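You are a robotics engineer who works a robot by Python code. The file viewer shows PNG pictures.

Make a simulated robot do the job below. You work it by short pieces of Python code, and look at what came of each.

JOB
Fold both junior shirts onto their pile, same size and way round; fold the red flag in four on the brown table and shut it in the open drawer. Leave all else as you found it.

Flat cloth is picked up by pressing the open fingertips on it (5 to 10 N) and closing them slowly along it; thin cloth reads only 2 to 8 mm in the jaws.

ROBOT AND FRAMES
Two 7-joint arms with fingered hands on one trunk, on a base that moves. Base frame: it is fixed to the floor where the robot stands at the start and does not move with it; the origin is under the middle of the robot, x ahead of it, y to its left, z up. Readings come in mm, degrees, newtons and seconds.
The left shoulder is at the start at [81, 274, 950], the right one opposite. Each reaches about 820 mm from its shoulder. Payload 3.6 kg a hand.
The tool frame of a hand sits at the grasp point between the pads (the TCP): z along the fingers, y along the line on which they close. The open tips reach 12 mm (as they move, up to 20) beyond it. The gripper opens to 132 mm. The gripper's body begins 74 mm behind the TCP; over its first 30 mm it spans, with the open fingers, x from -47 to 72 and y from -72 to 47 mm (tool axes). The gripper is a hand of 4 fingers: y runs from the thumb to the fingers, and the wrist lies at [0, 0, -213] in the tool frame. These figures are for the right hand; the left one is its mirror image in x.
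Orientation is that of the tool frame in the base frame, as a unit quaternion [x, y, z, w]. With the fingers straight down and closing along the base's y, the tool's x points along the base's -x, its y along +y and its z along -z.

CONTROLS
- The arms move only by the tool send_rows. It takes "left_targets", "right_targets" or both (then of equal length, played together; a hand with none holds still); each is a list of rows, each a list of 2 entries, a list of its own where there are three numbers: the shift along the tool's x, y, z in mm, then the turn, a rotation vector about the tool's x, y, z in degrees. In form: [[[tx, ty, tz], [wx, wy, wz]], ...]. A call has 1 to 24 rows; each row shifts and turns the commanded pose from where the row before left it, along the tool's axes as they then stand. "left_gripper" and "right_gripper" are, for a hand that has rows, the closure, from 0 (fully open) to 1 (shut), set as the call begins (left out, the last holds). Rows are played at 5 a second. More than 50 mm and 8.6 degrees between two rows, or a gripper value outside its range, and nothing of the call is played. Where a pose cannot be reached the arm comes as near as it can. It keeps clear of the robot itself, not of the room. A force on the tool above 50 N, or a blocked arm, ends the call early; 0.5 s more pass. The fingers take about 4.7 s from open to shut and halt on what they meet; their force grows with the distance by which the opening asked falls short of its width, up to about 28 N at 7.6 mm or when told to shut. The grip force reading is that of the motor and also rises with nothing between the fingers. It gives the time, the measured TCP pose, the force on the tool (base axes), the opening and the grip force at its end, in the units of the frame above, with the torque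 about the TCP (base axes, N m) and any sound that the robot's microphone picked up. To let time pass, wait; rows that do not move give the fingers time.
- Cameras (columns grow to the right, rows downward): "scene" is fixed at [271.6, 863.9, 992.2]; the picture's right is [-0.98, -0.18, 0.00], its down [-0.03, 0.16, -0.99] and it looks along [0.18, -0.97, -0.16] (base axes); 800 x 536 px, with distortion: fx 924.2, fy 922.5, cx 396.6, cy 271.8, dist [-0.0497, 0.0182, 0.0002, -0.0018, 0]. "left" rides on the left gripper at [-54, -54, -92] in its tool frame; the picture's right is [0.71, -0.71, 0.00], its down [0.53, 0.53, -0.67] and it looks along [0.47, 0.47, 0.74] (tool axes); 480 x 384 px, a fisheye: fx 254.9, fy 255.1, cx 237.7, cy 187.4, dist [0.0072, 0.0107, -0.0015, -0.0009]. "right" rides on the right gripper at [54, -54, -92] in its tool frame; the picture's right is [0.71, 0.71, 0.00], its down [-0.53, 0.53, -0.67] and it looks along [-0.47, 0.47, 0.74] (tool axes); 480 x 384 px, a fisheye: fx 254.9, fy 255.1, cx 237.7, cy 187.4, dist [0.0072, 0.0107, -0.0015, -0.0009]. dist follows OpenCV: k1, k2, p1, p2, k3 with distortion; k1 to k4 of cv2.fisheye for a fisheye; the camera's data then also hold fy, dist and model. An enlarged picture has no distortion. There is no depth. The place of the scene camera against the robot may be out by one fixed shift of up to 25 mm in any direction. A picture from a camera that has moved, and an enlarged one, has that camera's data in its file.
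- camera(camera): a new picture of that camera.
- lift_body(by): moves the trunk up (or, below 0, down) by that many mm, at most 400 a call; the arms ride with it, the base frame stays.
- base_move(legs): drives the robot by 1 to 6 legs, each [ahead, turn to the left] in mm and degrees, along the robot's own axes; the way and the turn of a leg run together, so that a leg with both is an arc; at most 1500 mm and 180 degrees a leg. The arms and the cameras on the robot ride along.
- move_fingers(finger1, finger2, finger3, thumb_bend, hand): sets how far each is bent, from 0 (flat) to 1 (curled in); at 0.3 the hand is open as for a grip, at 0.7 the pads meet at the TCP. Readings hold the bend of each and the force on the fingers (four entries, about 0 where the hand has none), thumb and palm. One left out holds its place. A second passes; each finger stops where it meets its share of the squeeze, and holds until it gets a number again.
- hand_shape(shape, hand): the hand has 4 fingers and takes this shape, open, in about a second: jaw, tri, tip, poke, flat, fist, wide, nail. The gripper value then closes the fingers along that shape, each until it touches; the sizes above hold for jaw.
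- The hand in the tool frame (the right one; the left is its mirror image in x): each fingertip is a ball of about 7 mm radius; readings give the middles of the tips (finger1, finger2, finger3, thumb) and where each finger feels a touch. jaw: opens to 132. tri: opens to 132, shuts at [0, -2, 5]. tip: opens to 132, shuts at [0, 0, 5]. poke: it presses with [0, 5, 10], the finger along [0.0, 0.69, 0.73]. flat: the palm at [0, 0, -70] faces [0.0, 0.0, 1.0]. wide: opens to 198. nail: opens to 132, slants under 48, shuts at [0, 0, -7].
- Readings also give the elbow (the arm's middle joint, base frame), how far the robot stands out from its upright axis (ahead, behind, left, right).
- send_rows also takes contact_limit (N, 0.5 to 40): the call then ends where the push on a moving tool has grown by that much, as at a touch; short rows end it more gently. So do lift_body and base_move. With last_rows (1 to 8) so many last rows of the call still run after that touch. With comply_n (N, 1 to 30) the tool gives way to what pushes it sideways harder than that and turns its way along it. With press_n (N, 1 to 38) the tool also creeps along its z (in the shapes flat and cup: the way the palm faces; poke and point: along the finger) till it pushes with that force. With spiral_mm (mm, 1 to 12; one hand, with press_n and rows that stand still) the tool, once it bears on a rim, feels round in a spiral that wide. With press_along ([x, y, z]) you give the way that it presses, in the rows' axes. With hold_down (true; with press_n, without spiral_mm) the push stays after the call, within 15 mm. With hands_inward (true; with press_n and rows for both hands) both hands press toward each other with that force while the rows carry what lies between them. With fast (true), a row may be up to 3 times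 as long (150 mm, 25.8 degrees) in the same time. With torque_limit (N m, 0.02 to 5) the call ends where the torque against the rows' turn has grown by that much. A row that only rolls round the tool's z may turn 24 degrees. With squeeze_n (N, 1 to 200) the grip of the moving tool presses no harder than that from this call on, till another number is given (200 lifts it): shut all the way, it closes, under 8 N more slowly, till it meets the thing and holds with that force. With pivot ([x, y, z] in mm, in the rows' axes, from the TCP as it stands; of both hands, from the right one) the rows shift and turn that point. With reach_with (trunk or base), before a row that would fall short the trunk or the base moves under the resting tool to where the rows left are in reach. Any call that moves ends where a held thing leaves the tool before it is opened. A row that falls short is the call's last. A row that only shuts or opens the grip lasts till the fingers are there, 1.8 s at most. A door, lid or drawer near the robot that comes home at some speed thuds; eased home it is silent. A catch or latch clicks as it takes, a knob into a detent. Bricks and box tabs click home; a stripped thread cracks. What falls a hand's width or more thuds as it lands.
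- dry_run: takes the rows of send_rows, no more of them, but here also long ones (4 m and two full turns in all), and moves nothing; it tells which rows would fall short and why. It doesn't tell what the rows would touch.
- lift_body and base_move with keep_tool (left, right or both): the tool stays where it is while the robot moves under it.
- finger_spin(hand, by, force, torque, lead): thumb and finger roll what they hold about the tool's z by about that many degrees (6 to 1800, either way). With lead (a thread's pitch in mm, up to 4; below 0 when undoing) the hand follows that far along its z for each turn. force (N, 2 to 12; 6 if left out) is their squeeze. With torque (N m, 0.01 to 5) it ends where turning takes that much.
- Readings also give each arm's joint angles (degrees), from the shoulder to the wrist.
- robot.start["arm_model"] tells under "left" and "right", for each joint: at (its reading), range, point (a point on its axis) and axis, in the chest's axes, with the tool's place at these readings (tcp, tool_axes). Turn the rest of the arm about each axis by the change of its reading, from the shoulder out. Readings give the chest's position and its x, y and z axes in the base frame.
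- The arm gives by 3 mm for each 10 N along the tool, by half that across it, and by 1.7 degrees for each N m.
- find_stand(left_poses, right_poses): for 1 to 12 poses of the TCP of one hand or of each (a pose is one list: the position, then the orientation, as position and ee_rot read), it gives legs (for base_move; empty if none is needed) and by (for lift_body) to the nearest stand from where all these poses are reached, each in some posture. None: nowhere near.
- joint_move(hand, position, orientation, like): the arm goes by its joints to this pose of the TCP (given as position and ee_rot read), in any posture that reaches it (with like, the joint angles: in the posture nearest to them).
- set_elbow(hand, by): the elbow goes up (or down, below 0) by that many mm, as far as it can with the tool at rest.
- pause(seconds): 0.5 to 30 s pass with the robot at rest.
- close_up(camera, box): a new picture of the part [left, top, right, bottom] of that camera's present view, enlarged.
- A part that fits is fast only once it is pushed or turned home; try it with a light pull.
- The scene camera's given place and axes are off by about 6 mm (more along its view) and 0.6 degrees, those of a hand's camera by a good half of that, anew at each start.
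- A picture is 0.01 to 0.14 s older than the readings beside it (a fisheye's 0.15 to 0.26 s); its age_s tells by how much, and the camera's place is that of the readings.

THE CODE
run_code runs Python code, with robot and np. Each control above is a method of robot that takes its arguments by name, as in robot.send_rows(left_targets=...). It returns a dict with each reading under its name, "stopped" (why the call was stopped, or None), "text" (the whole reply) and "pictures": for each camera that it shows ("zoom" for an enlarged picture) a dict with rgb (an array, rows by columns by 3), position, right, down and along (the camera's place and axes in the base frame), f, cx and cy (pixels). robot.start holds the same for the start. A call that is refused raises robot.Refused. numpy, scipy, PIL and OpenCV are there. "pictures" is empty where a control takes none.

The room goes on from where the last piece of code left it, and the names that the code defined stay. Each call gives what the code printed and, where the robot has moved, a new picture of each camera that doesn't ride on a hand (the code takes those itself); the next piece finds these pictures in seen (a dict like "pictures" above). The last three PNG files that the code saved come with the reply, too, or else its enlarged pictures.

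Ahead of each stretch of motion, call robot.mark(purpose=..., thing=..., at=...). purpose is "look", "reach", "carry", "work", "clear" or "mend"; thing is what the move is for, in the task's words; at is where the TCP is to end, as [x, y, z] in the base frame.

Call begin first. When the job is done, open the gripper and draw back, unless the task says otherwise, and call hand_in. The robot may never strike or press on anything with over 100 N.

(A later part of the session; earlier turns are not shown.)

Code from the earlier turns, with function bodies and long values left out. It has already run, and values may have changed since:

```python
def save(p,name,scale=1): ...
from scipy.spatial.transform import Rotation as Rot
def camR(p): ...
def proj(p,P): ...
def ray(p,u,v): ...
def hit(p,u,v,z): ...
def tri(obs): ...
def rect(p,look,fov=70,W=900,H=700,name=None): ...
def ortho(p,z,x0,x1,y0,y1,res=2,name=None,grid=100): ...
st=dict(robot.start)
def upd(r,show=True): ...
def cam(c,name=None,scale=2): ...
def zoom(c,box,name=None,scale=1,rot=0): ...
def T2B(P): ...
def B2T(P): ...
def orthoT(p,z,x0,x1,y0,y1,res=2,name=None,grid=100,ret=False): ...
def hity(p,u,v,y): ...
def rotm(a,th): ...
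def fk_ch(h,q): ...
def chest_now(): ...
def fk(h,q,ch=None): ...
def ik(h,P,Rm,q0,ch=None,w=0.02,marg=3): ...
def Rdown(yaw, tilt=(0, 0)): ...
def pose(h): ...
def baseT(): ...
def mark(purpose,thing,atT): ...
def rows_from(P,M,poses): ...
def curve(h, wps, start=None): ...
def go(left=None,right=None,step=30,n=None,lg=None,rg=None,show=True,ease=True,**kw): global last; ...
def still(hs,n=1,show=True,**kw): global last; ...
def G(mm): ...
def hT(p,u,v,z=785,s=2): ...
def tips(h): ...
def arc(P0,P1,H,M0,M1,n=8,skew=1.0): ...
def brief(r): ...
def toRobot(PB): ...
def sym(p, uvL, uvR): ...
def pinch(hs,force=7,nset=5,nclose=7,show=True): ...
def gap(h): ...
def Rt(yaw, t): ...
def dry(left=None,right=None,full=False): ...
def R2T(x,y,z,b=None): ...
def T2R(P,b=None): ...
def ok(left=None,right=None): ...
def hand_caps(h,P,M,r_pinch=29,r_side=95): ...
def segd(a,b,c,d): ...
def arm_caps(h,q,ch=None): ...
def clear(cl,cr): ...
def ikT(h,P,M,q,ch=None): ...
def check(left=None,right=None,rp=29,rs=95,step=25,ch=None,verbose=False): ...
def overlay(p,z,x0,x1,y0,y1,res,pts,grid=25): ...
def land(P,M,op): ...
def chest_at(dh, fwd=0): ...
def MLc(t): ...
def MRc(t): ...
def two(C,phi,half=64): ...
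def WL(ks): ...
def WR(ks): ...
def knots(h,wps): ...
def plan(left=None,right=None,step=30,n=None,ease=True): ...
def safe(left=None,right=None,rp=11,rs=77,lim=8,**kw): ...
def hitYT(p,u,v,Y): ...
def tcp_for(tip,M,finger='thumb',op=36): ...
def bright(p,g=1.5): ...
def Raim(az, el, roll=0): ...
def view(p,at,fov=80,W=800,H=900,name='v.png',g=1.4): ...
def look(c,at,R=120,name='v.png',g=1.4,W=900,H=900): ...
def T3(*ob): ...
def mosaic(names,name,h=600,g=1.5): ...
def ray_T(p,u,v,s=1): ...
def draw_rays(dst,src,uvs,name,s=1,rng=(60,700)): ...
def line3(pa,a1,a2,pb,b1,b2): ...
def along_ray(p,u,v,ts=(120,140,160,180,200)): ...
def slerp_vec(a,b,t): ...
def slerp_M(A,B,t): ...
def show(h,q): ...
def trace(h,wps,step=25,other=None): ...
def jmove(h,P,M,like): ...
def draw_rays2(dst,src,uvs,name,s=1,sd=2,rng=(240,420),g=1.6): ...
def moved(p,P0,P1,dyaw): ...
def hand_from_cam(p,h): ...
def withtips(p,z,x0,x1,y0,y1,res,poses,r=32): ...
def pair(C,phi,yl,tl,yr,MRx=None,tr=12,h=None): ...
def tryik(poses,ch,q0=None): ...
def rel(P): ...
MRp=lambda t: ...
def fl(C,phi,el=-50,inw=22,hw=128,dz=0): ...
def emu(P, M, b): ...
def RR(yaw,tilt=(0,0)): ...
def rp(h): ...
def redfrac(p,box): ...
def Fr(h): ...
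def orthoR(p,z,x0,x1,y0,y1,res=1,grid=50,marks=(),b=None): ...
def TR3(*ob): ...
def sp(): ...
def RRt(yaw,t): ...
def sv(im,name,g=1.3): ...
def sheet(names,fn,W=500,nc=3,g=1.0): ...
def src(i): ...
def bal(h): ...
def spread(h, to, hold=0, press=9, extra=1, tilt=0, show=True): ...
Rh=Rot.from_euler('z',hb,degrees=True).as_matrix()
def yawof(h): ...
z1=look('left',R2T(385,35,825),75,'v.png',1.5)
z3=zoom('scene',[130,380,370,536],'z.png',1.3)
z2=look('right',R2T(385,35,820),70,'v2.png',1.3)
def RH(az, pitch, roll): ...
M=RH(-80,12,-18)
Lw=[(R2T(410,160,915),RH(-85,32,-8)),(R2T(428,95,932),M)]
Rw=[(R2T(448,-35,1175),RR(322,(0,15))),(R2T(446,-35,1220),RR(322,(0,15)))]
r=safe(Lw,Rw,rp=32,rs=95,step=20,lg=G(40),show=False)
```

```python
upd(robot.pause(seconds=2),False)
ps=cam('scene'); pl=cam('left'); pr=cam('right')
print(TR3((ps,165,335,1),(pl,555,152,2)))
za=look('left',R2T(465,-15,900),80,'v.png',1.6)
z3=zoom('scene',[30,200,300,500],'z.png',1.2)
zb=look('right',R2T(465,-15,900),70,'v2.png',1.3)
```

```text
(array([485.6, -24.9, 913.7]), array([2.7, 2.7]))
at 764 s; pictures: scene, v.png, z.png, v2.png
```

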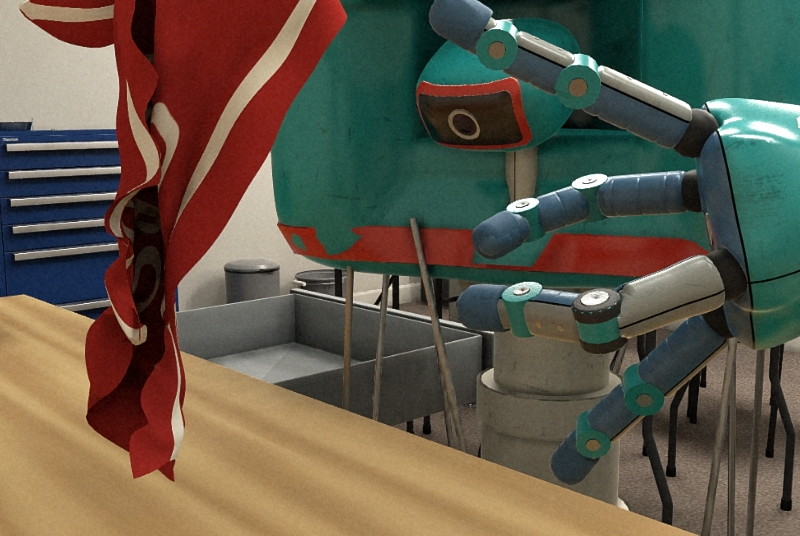

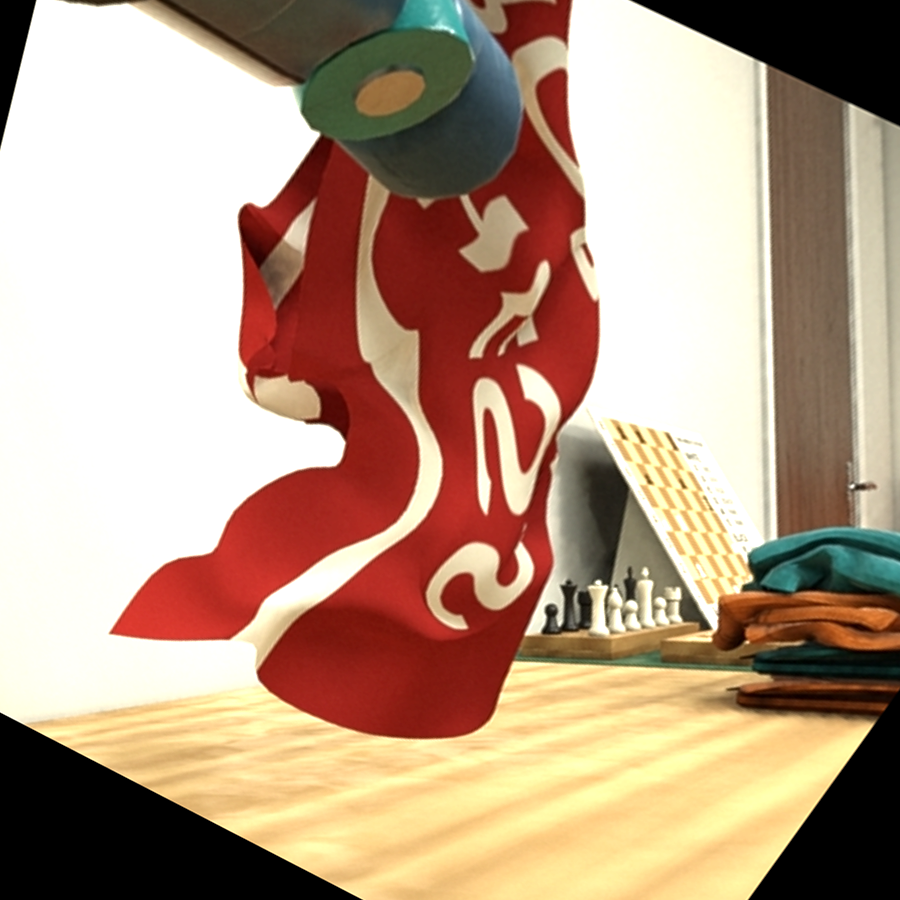

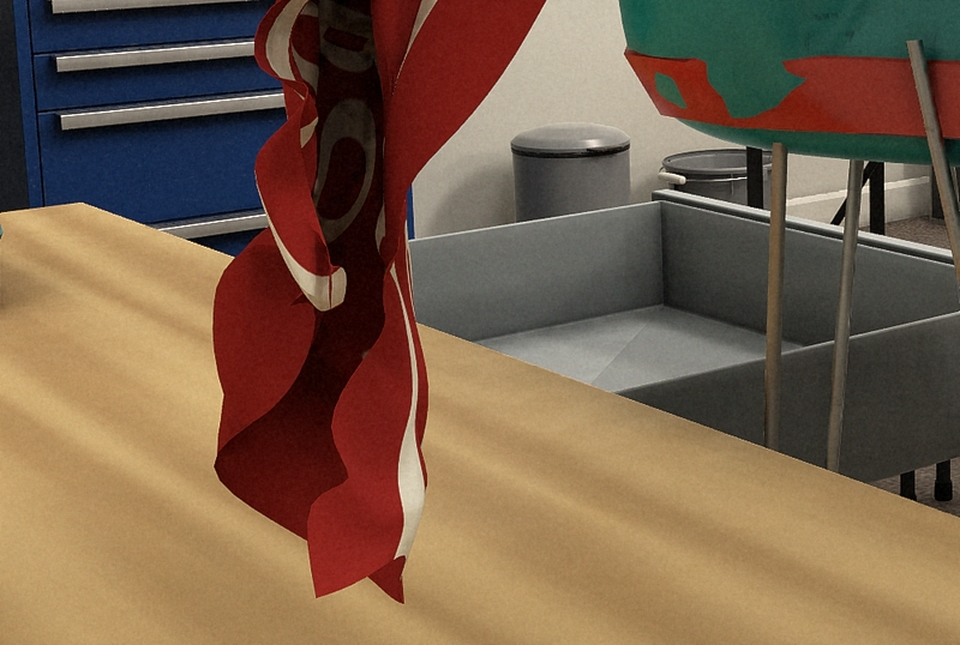

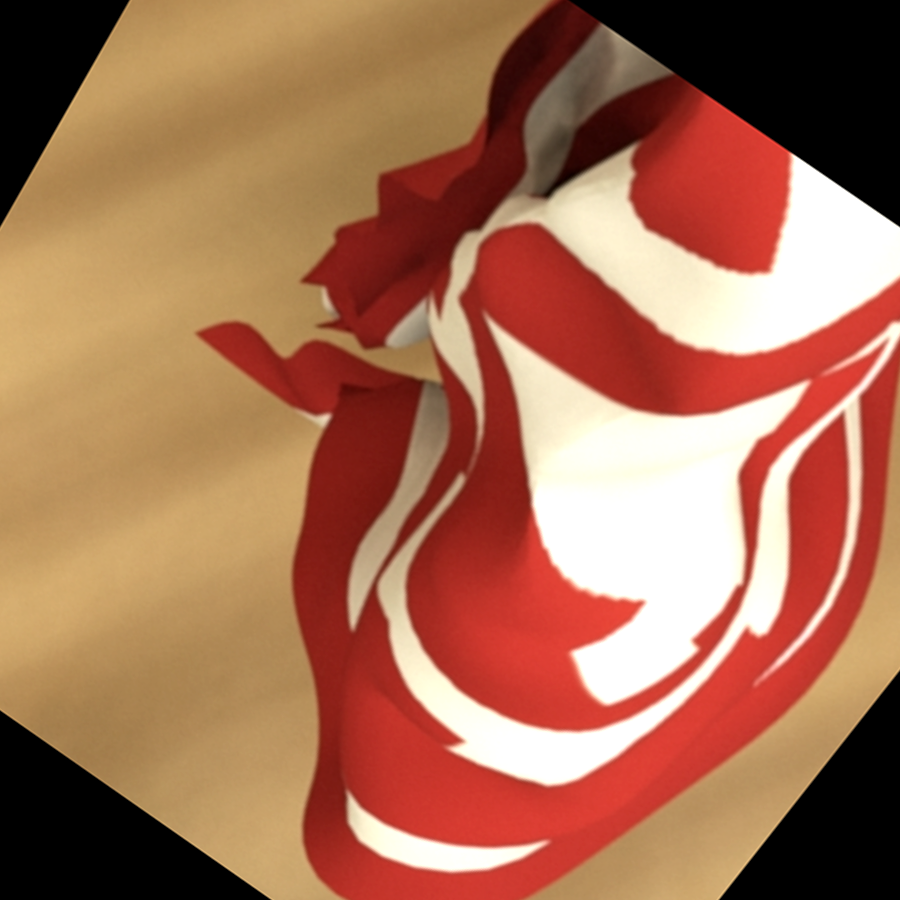

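```python
r=safe(right=[(R2T(440,-30,1225),RR(374,(0,15)))],rp=32,rs=95,n=12,show=False); print(r['stopped'],rp('right'),gap('right'))
upd(robot.pause(seconds=3),False)
ps=cam('scene'); pl=cam('left','l.png'); pr=cam('right')
za=look('left',R2T(440,0,910),80,'v.png',1.6)
zb=look('right',R2T(440,0,910),80,'v2.png',1.3)
```

```text
n 9 hands (209.4, 'sideA', 'thumb', 0) arms (316.9, 'fore', 'sideA', 7) ik err 0.0 q end {'left': [38, 60, -44, 116, -55, 29, 48], 'right': [117, 34, -54, 66, -66, 108, -124]}
[8 rows] every row is in reach
None [ 439.8  -30.5 1225.1] 7.4
at 770 s; pictures: scene, l.png, v.png, v2.png
```

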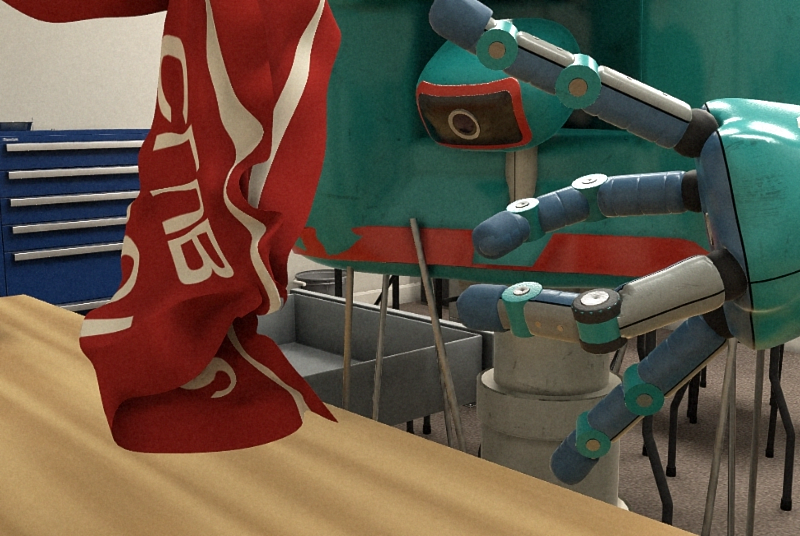

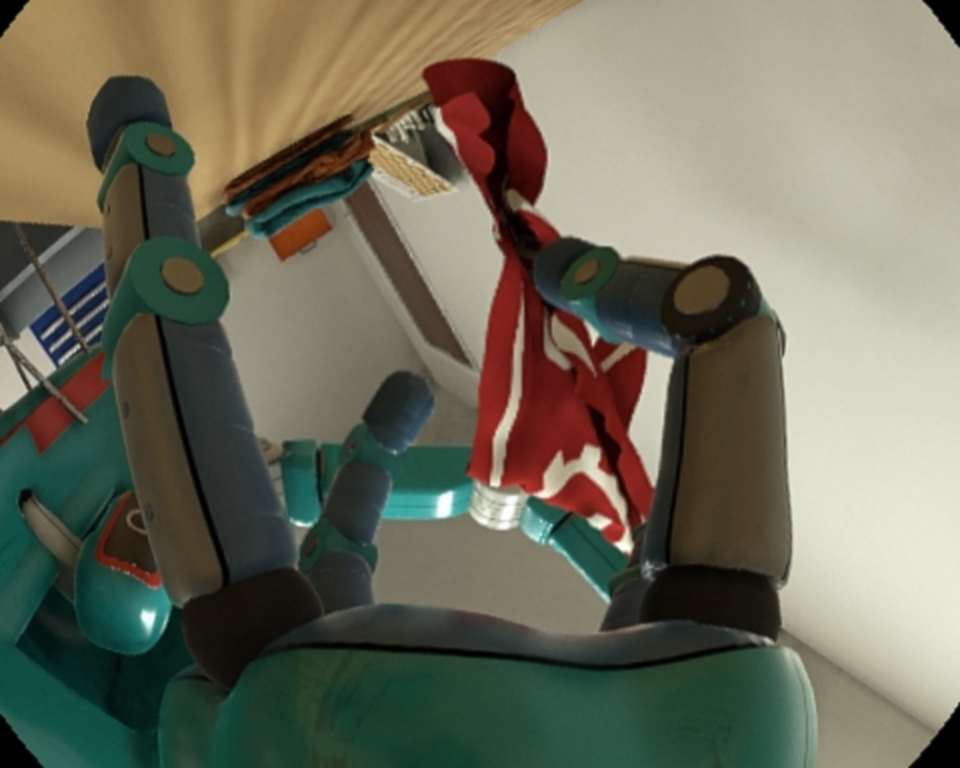

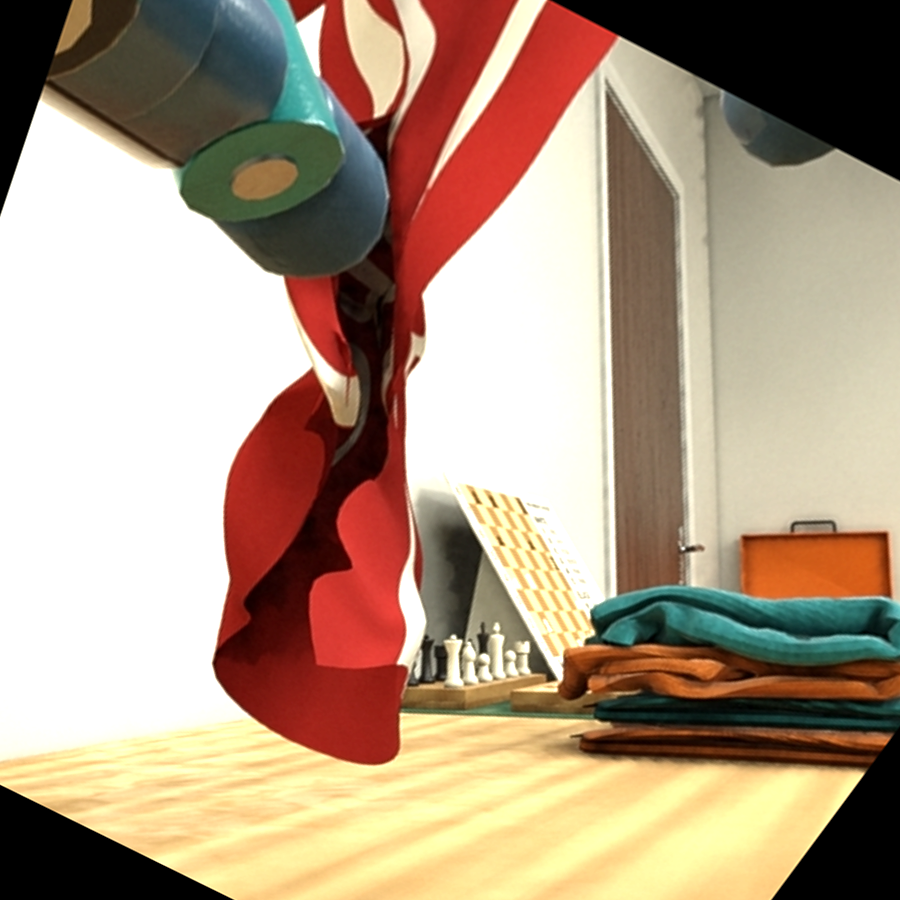

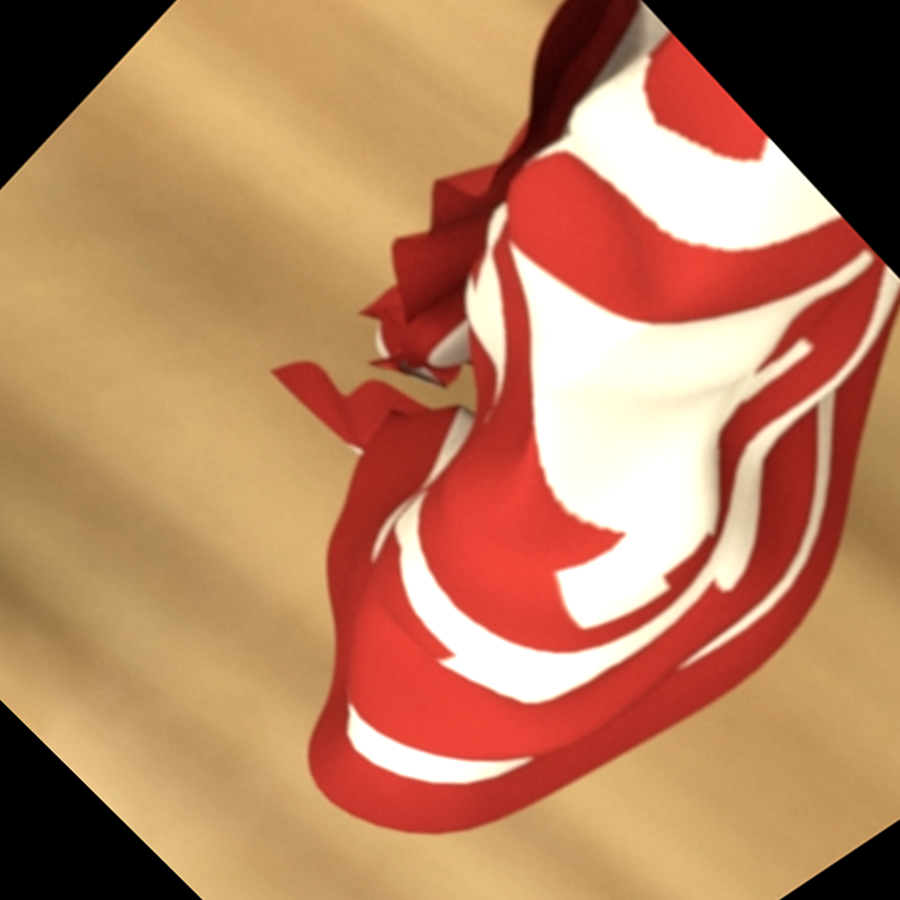

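```python
z3=zoom('scene',[170,170,370,440],'z.png',1.3)
print('B low',TR3((ps,274,312,1),(za,345,425,1)))
print('B spike',TR3((ps,287,291,1),(za,356,376,1)),TR3((ps,287,291,1),(zb,371,363,1)))
print('A tip',TR3((ps,337,421,1),(za,316,665,1)),TR3((ps,337,421,1),(zb,273,372,1)),TR3((za,316,665,1),(zb,273,372,1)))
print('bump',TR3((ps,281,216,1),(zb,360,313,1)))
# own fingertips as a check of the scene camera
P,M=pose('left'); t=np.array(st['left_fingertips'])
print(proj(ps,T2B(P+t@M.T)).round(0))
```

```text
B low (array([457.2,   3.1, 917.9]), array([4.1, 4.1]))
B spike (array([455.1,   7.6, 925.9]), array([4.2, 4.2])) (array([450.9,  11.8, 929.5]), array([4.6, 4.6]))
A tip (array([458.8,  31. , 878.7]), array([4.8, 4.8])) (array([453.6,  33.4, 882.6]), array([4.3, 4.3])) (array([456.3,  38.6, 874. ]), array([3.3, 3.3]))
bump (array([453.5,  12.4, 958. ]), array([5.5, 5.5]))
[[593. 489.]
 [523. 263.]
 [491.  43.]
 [515. 334.]]
at 770 s; pictures: z.png
```

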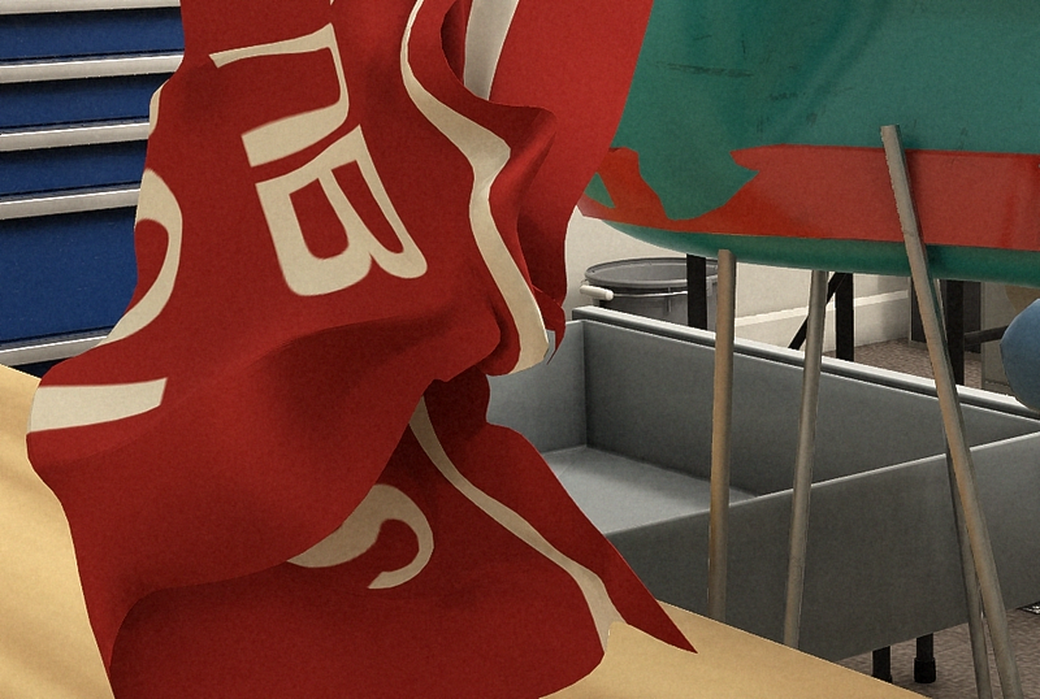

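```python
from scipy.optimize import least_squares
obs=np.array([[569,468],[490,241],[447,15],[476,308]]); PB=T2B(P+t@M.T)
def shifted(p,d):
    q=dict(p); q['position']=np.array(p['position'])+d; return q
sol=least_squares(lambda d: np.r_[(proj(shifted(ps,d),PB)-obs).ravel(),0.15*d],[0,0,0]); dS=sol.x; print(dS.round(1),sol.fun.round(1))
pc=shifted(ps,dS); zc=shifted(z3,dS)
for nm,a,b in [('B low',(274,312),(345,425)),('B spike',(287,291),(356,376)),('A tip',(337,421),(316,665))]:
    X,e=T3((pc,*a,1),(za,*b,1)); print(nm,T2R(X).round(1),e,'tool',((X-P)@M).round(1))
for nm,a,b in [('notch of other layer',(486,420),(386,470))]:
    X,e=T3((zc,*a,1.3),(za,*b,1)); print(nm,T2R(X).round(1),e)
```

```text
[-12.4  -3.8  -9. ] [-6.7  1.6  0.2 -0.9  4.  -0.9  1.3  0.4 -1.9 -0.6 -1.3]
B low [456.9  19.  913.1] [1.5 1.5] tool [  3.6 -14.4  82.1]
B spike [454.9  23.4 920.6] [1.9 1.9] tool [  9.2 -11.3  76. ]
A tip [458.7  45.8 876.1] [1.1 1.1] tool [-34.1 -33.5  64.5]
notch of other layer [451.2   8.2 905.1] [0.4 0.4]
at 770 s; pictures: none, as the robot has not moved
```

```python
MB=RH(-82,10,-18); PB_=R2T(456,16,925)
mark('reach','red flag',PB_)
r=go(left=[(PB_-MB[:,2]*28,MB)],n=6,lg=G(26),show=False); print(rp('left'),gap('left'))
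upd(robot.pause(seconds=1),False)
za=look('left',R2T(456,18,925),40,'v.png',1.5)
z3=zoom('scene',[200,200,420,380],'z.png',1.3)
zb=look('right',R2T(456,20,925),50,'v2.png',1.3)
```

```text
[451.9  43.1 930.6] 38.3
at 772 s; pictures: scene, v.png, z.png, v2.png
```

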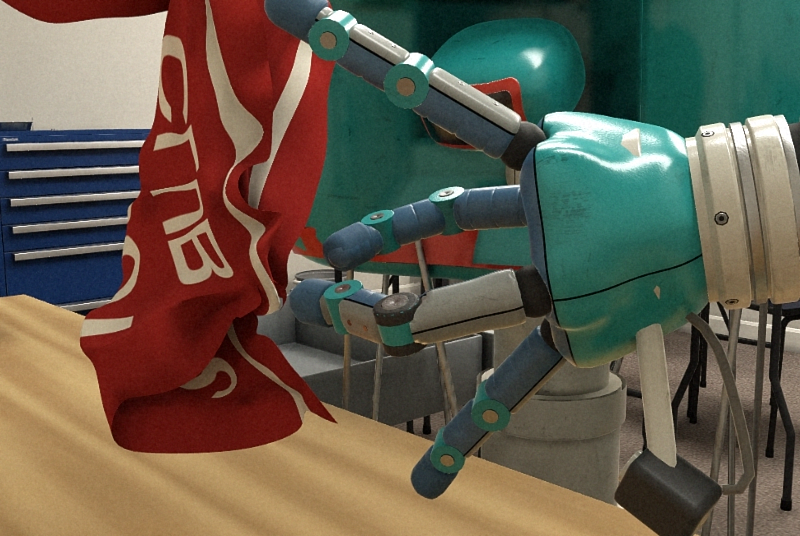

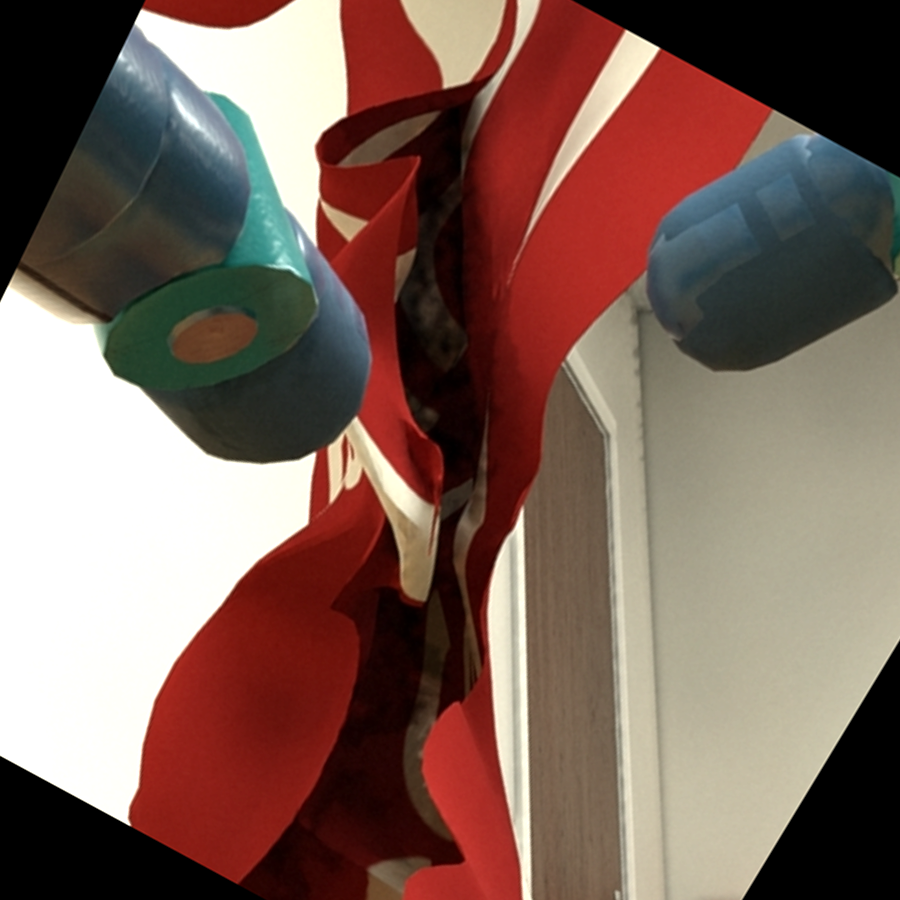

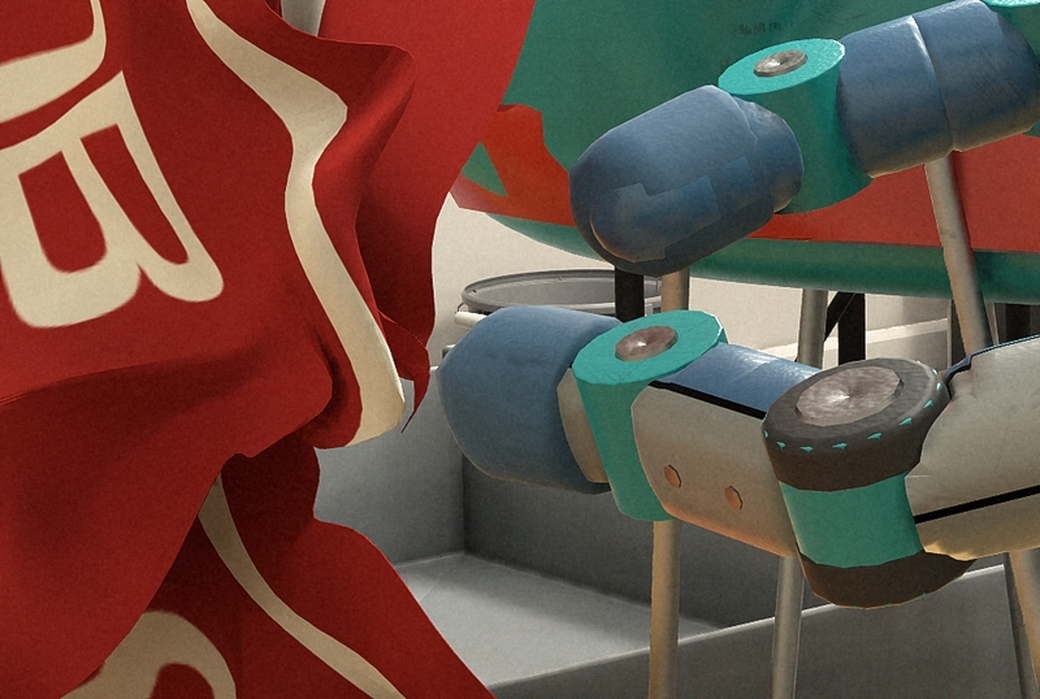

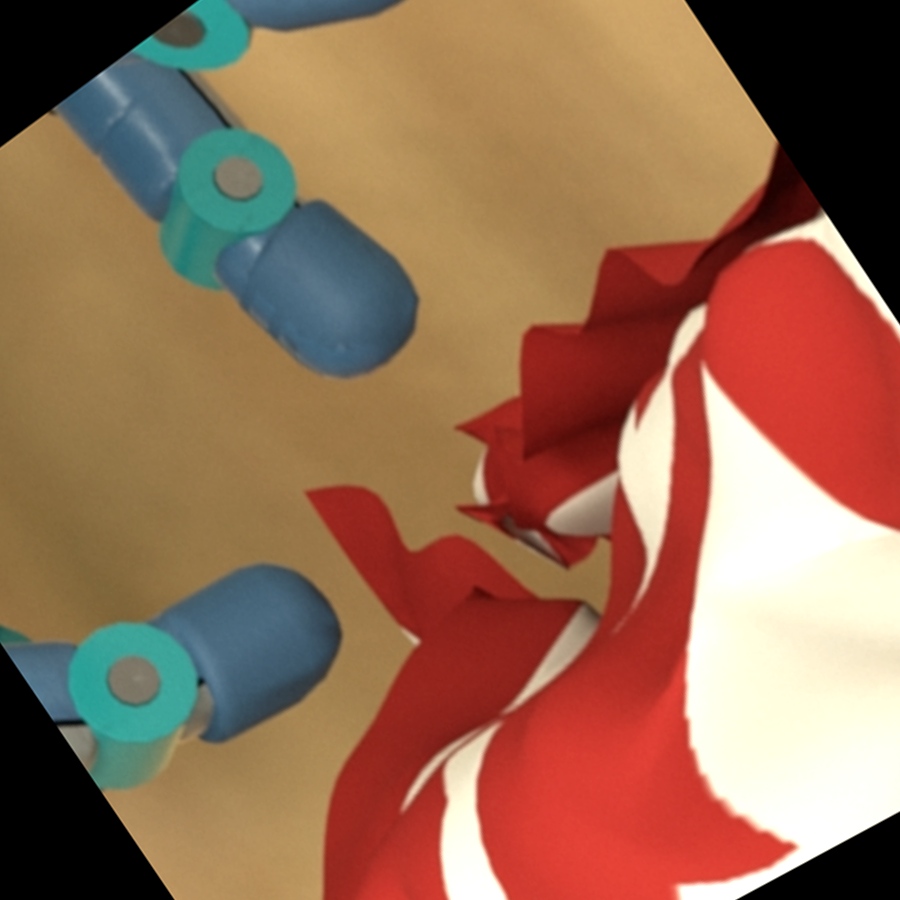

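```python
P,M=pose('left')
r=go(left=[(P+M[:,2]*27+[0,0,-4.5],M)],n=4,show=False); print(rp('left'))
mark('work','red flag',pose('left')[0])
r=still(['left'],7,left_gripper=1,show=False); print(r['stopped'],gap('left'),st['left_finger_force'],Fr('left'))
za=look('left',R2T(456,18,920),45,'v.png',1.5)
z3=zoom('scene',[180,200,400,380],'z.png',1.3)
zb=look('right',R2T(456,20,925),50,'v2.png',1.3)
```

```text
[455.1  16.3 921.3]
None 13.5 27.9 [ 0.7  4.4 -3.6]
at 778 s; pictures: scene, v.png, z.png, v2.png
```

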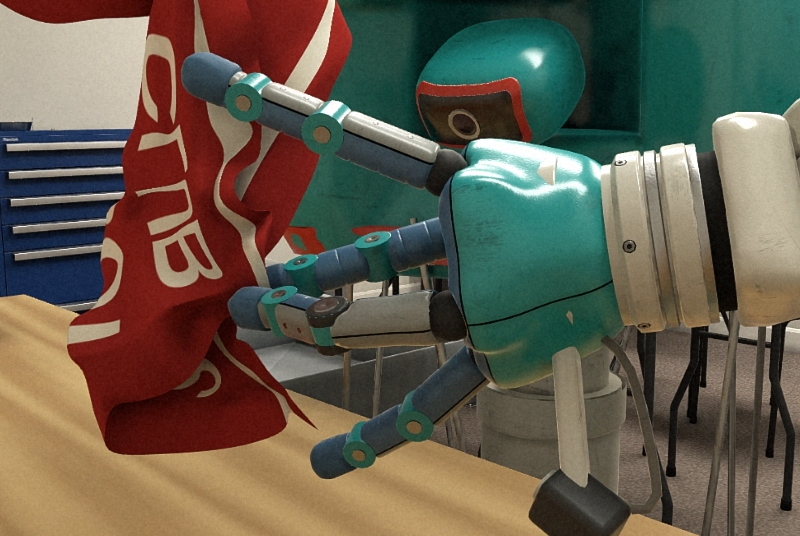

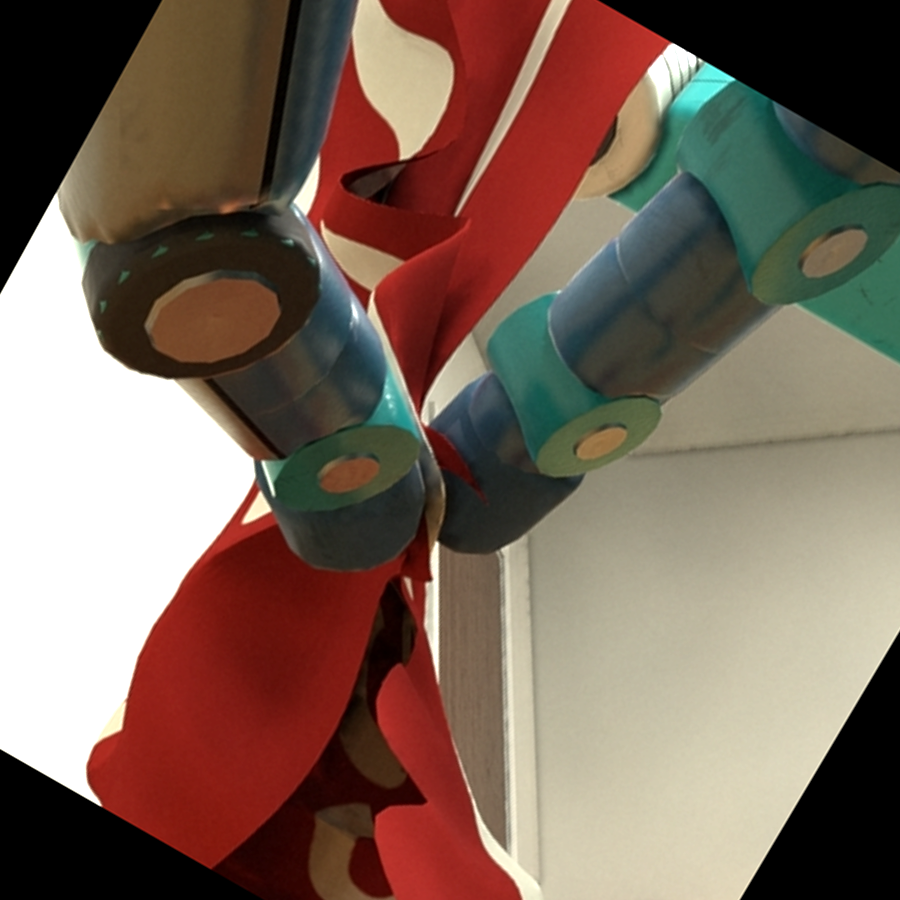

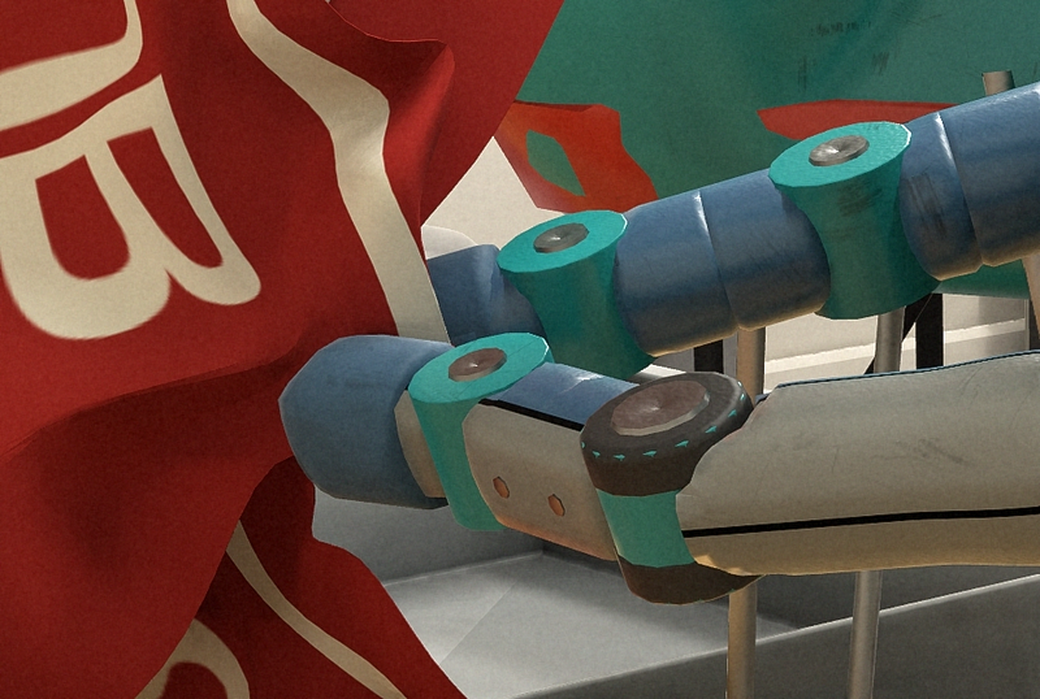

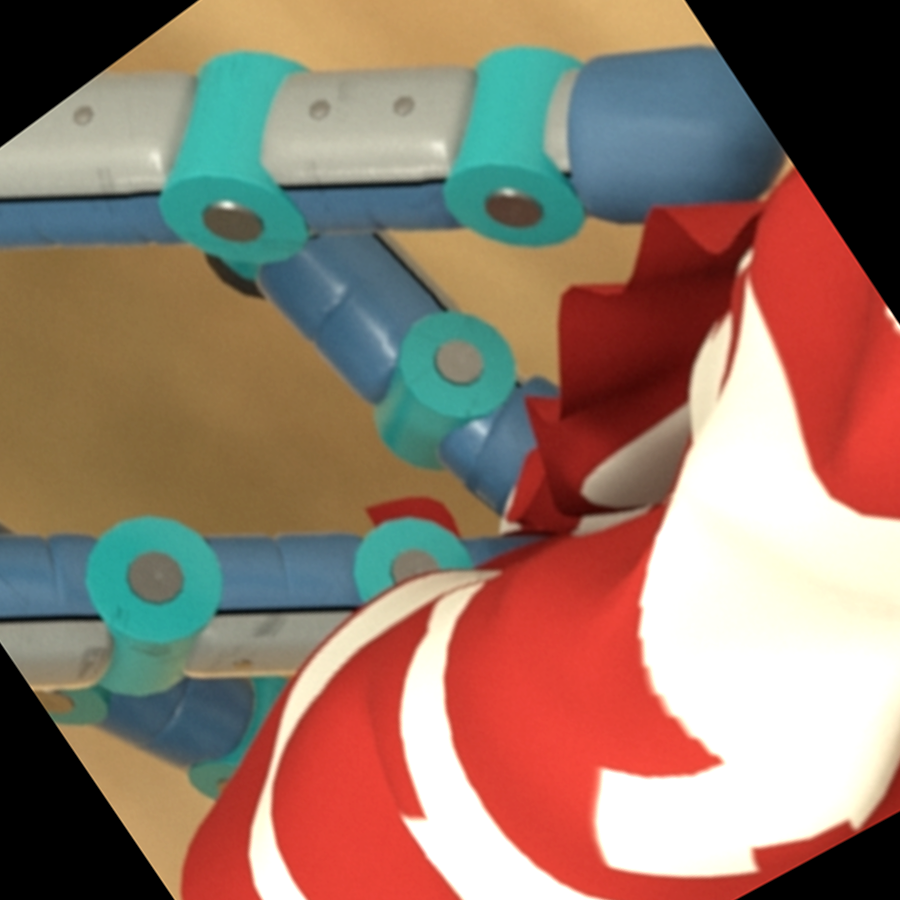

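```python
upd(robot.pause(seconds=0.5),False); print(Fr('left'),Fr('right'),st['left_fingertips'])
mark('work','red flag',R2T(480,165,1120))
Lw=[(R2T(462,95,945),RH(-85,25,-13)),(R2T(472,160,1030),RH(-88,48,-5)),(R2T(480,165,1120),RH(-90,68,0))]
Rw=[(R2T(450,-55,1215),RR(371,(0,16))),(R2T(466,-115,1175),RR(365,(0,19))),(R2T(480,-160,1120),RR(360,(0,22)))]
out,_=plan(Lw,Rw,step=25); print([int(np.linalg.norm(a[0]-b[0])) for a,b in zip(out['left'],out['right'])])
r=safe(Lw,Rw,step=22,show=False); print(r['stopped'],rp('left'),rp('right'),gap('left'),gap('right'),Fr('left'),Fr('right'))
pl=cam('left','l.png'); pr=cam('right','r.png')
```

```text
[ 0.8  4.4 -3.7] [-0.8 -0.2 -0.8] [[-75.2, -0.5, 3.9], [0.2, 5.3, 10.4], [83.9, 0.0, 0.0], [-0.4, -8.2, 7.9]]
[308, 308, 308, 309, 308, 308, 310, 311, 310, 311, 315, 319, 325]
n 11 hands (156.1, 'sideA', 'sideA', 8) arms (280.0, 'fore', 'sideA', 3) ik err 0.0 q end {'left': [98, 58, -58, 86, -63, 94, 57], 'right': [98, 58, -58, 86, -63, 94, -123]}
[9 rows] every row is in reach
None [ 480.6  165.5 1119.9] [ 479.8 -158.8 1119.8] 13.5 7.9 [-0.5  0.6 -0.9] [-0.8  0.1 -0.4]
at 786 s; pictures: scene, l.png, r.png
```

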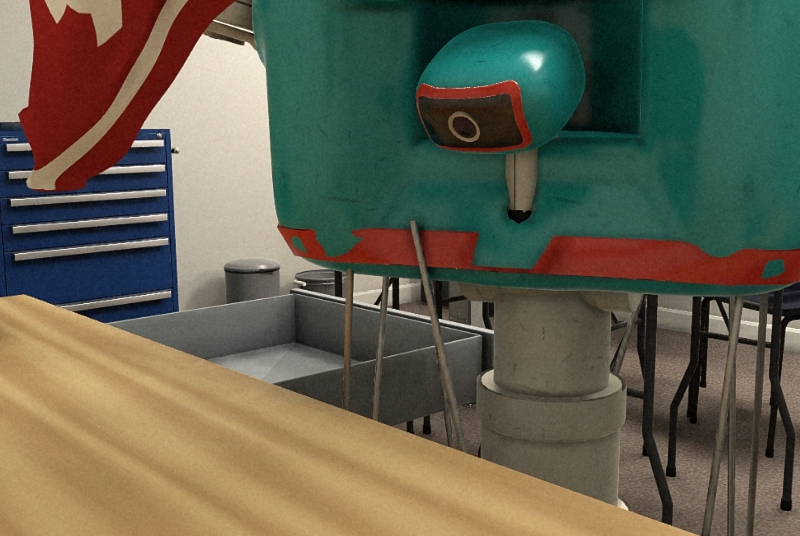

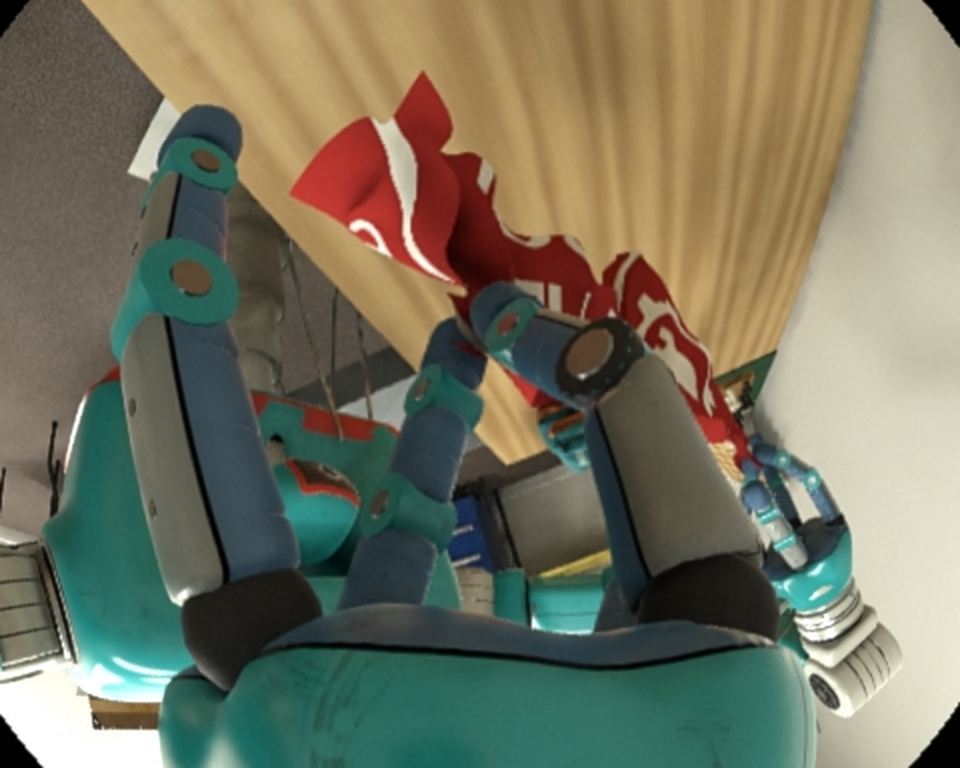

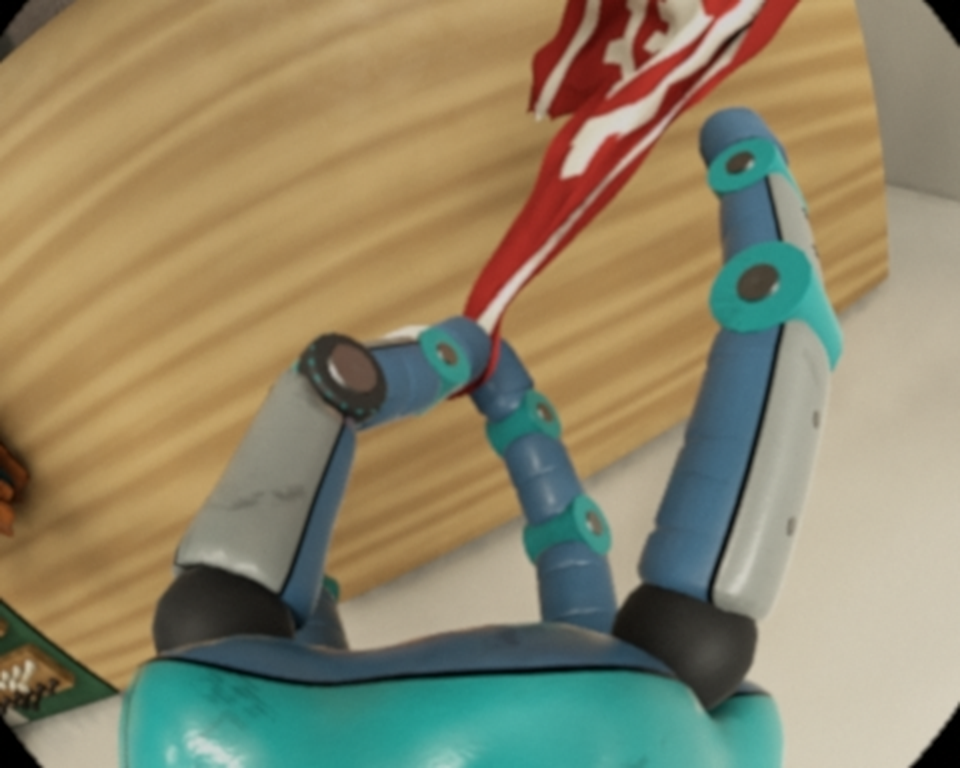

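```python
P,M=pose('left')
za=look('left',P+M[:,2]*15,45,'v.png',1.5)
zb=look('right',P+[0,0,-50],140,'v2.png',1.3)
```

```text
at 791 s; pictures: v.png, v2.png
```

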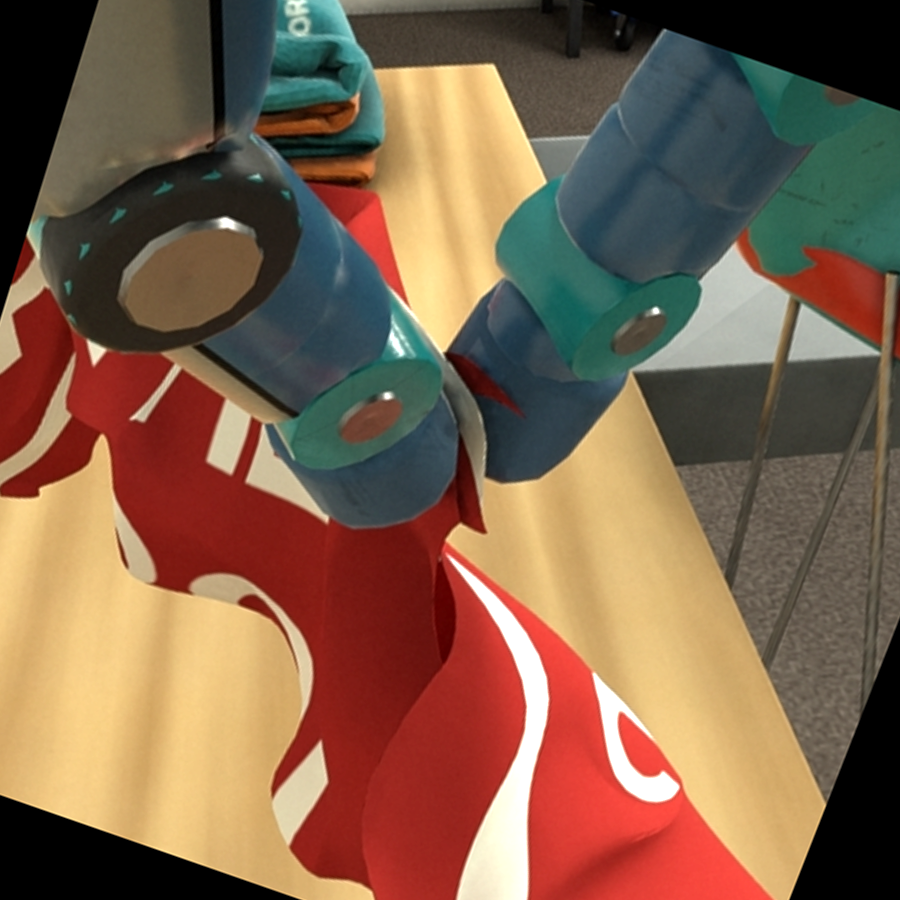

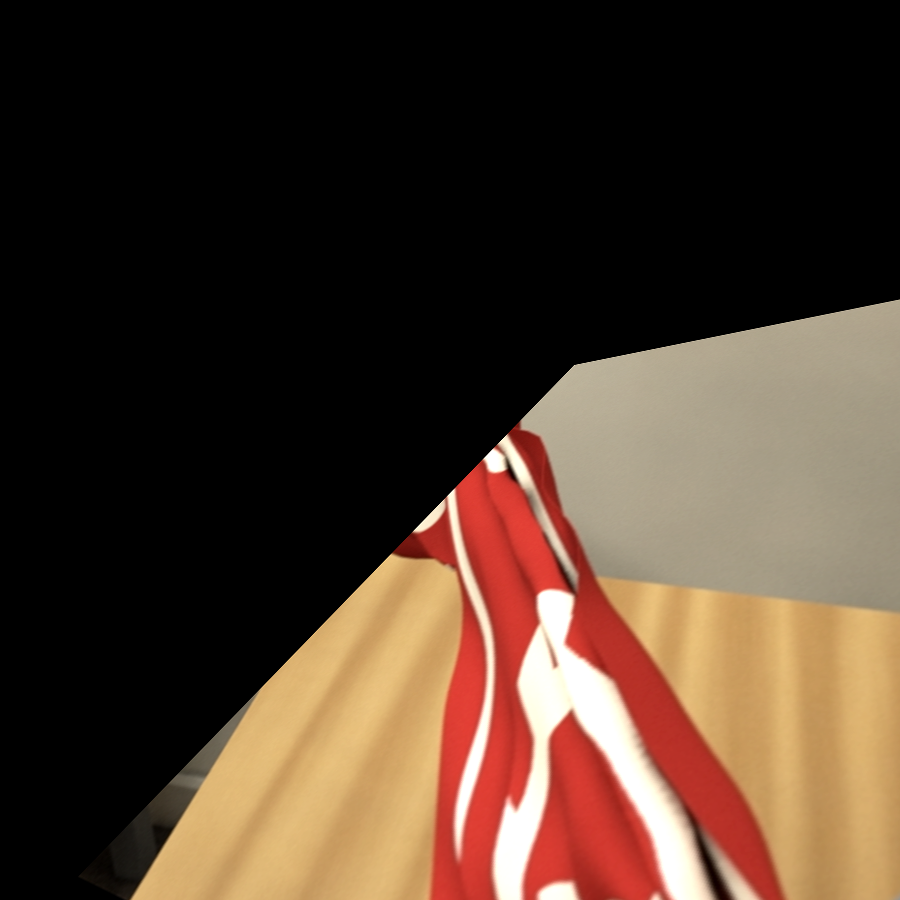

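```python
def tens():
    u=pose('left')[0]-pose('right')[0]; u/=np.linalg.norm(u); u=u@Rh
    return round(float(-(Fr('left')@u)),1),round(float(Fr('right')@u),1)
def dist(): return round(float(np.linalg.norm(pose('left')[0]-pose('right')[0])),1)
print(dist(),tens())
PL,ML=pose('left');PR,MR=pose('right'); u=(PL-PR)/np.linalg.norm(PL-PR)
r=go([(PL+u*38,ML)],[(PR-u*38,MR)],n=12,ease=False,contact_limit=3.0,show=False)
print(r['stopped'],dist(),tens(),gap('left'),gap('right'))
pl=cam('left','l.png'); pr=cam('right','r.png')
```

```text
324.3 (-0.6, 0.1)
None 400.0 (0.9, 1.7) 13.5 7.9
at 798 s; pictures: scene, l.png, r.png
```

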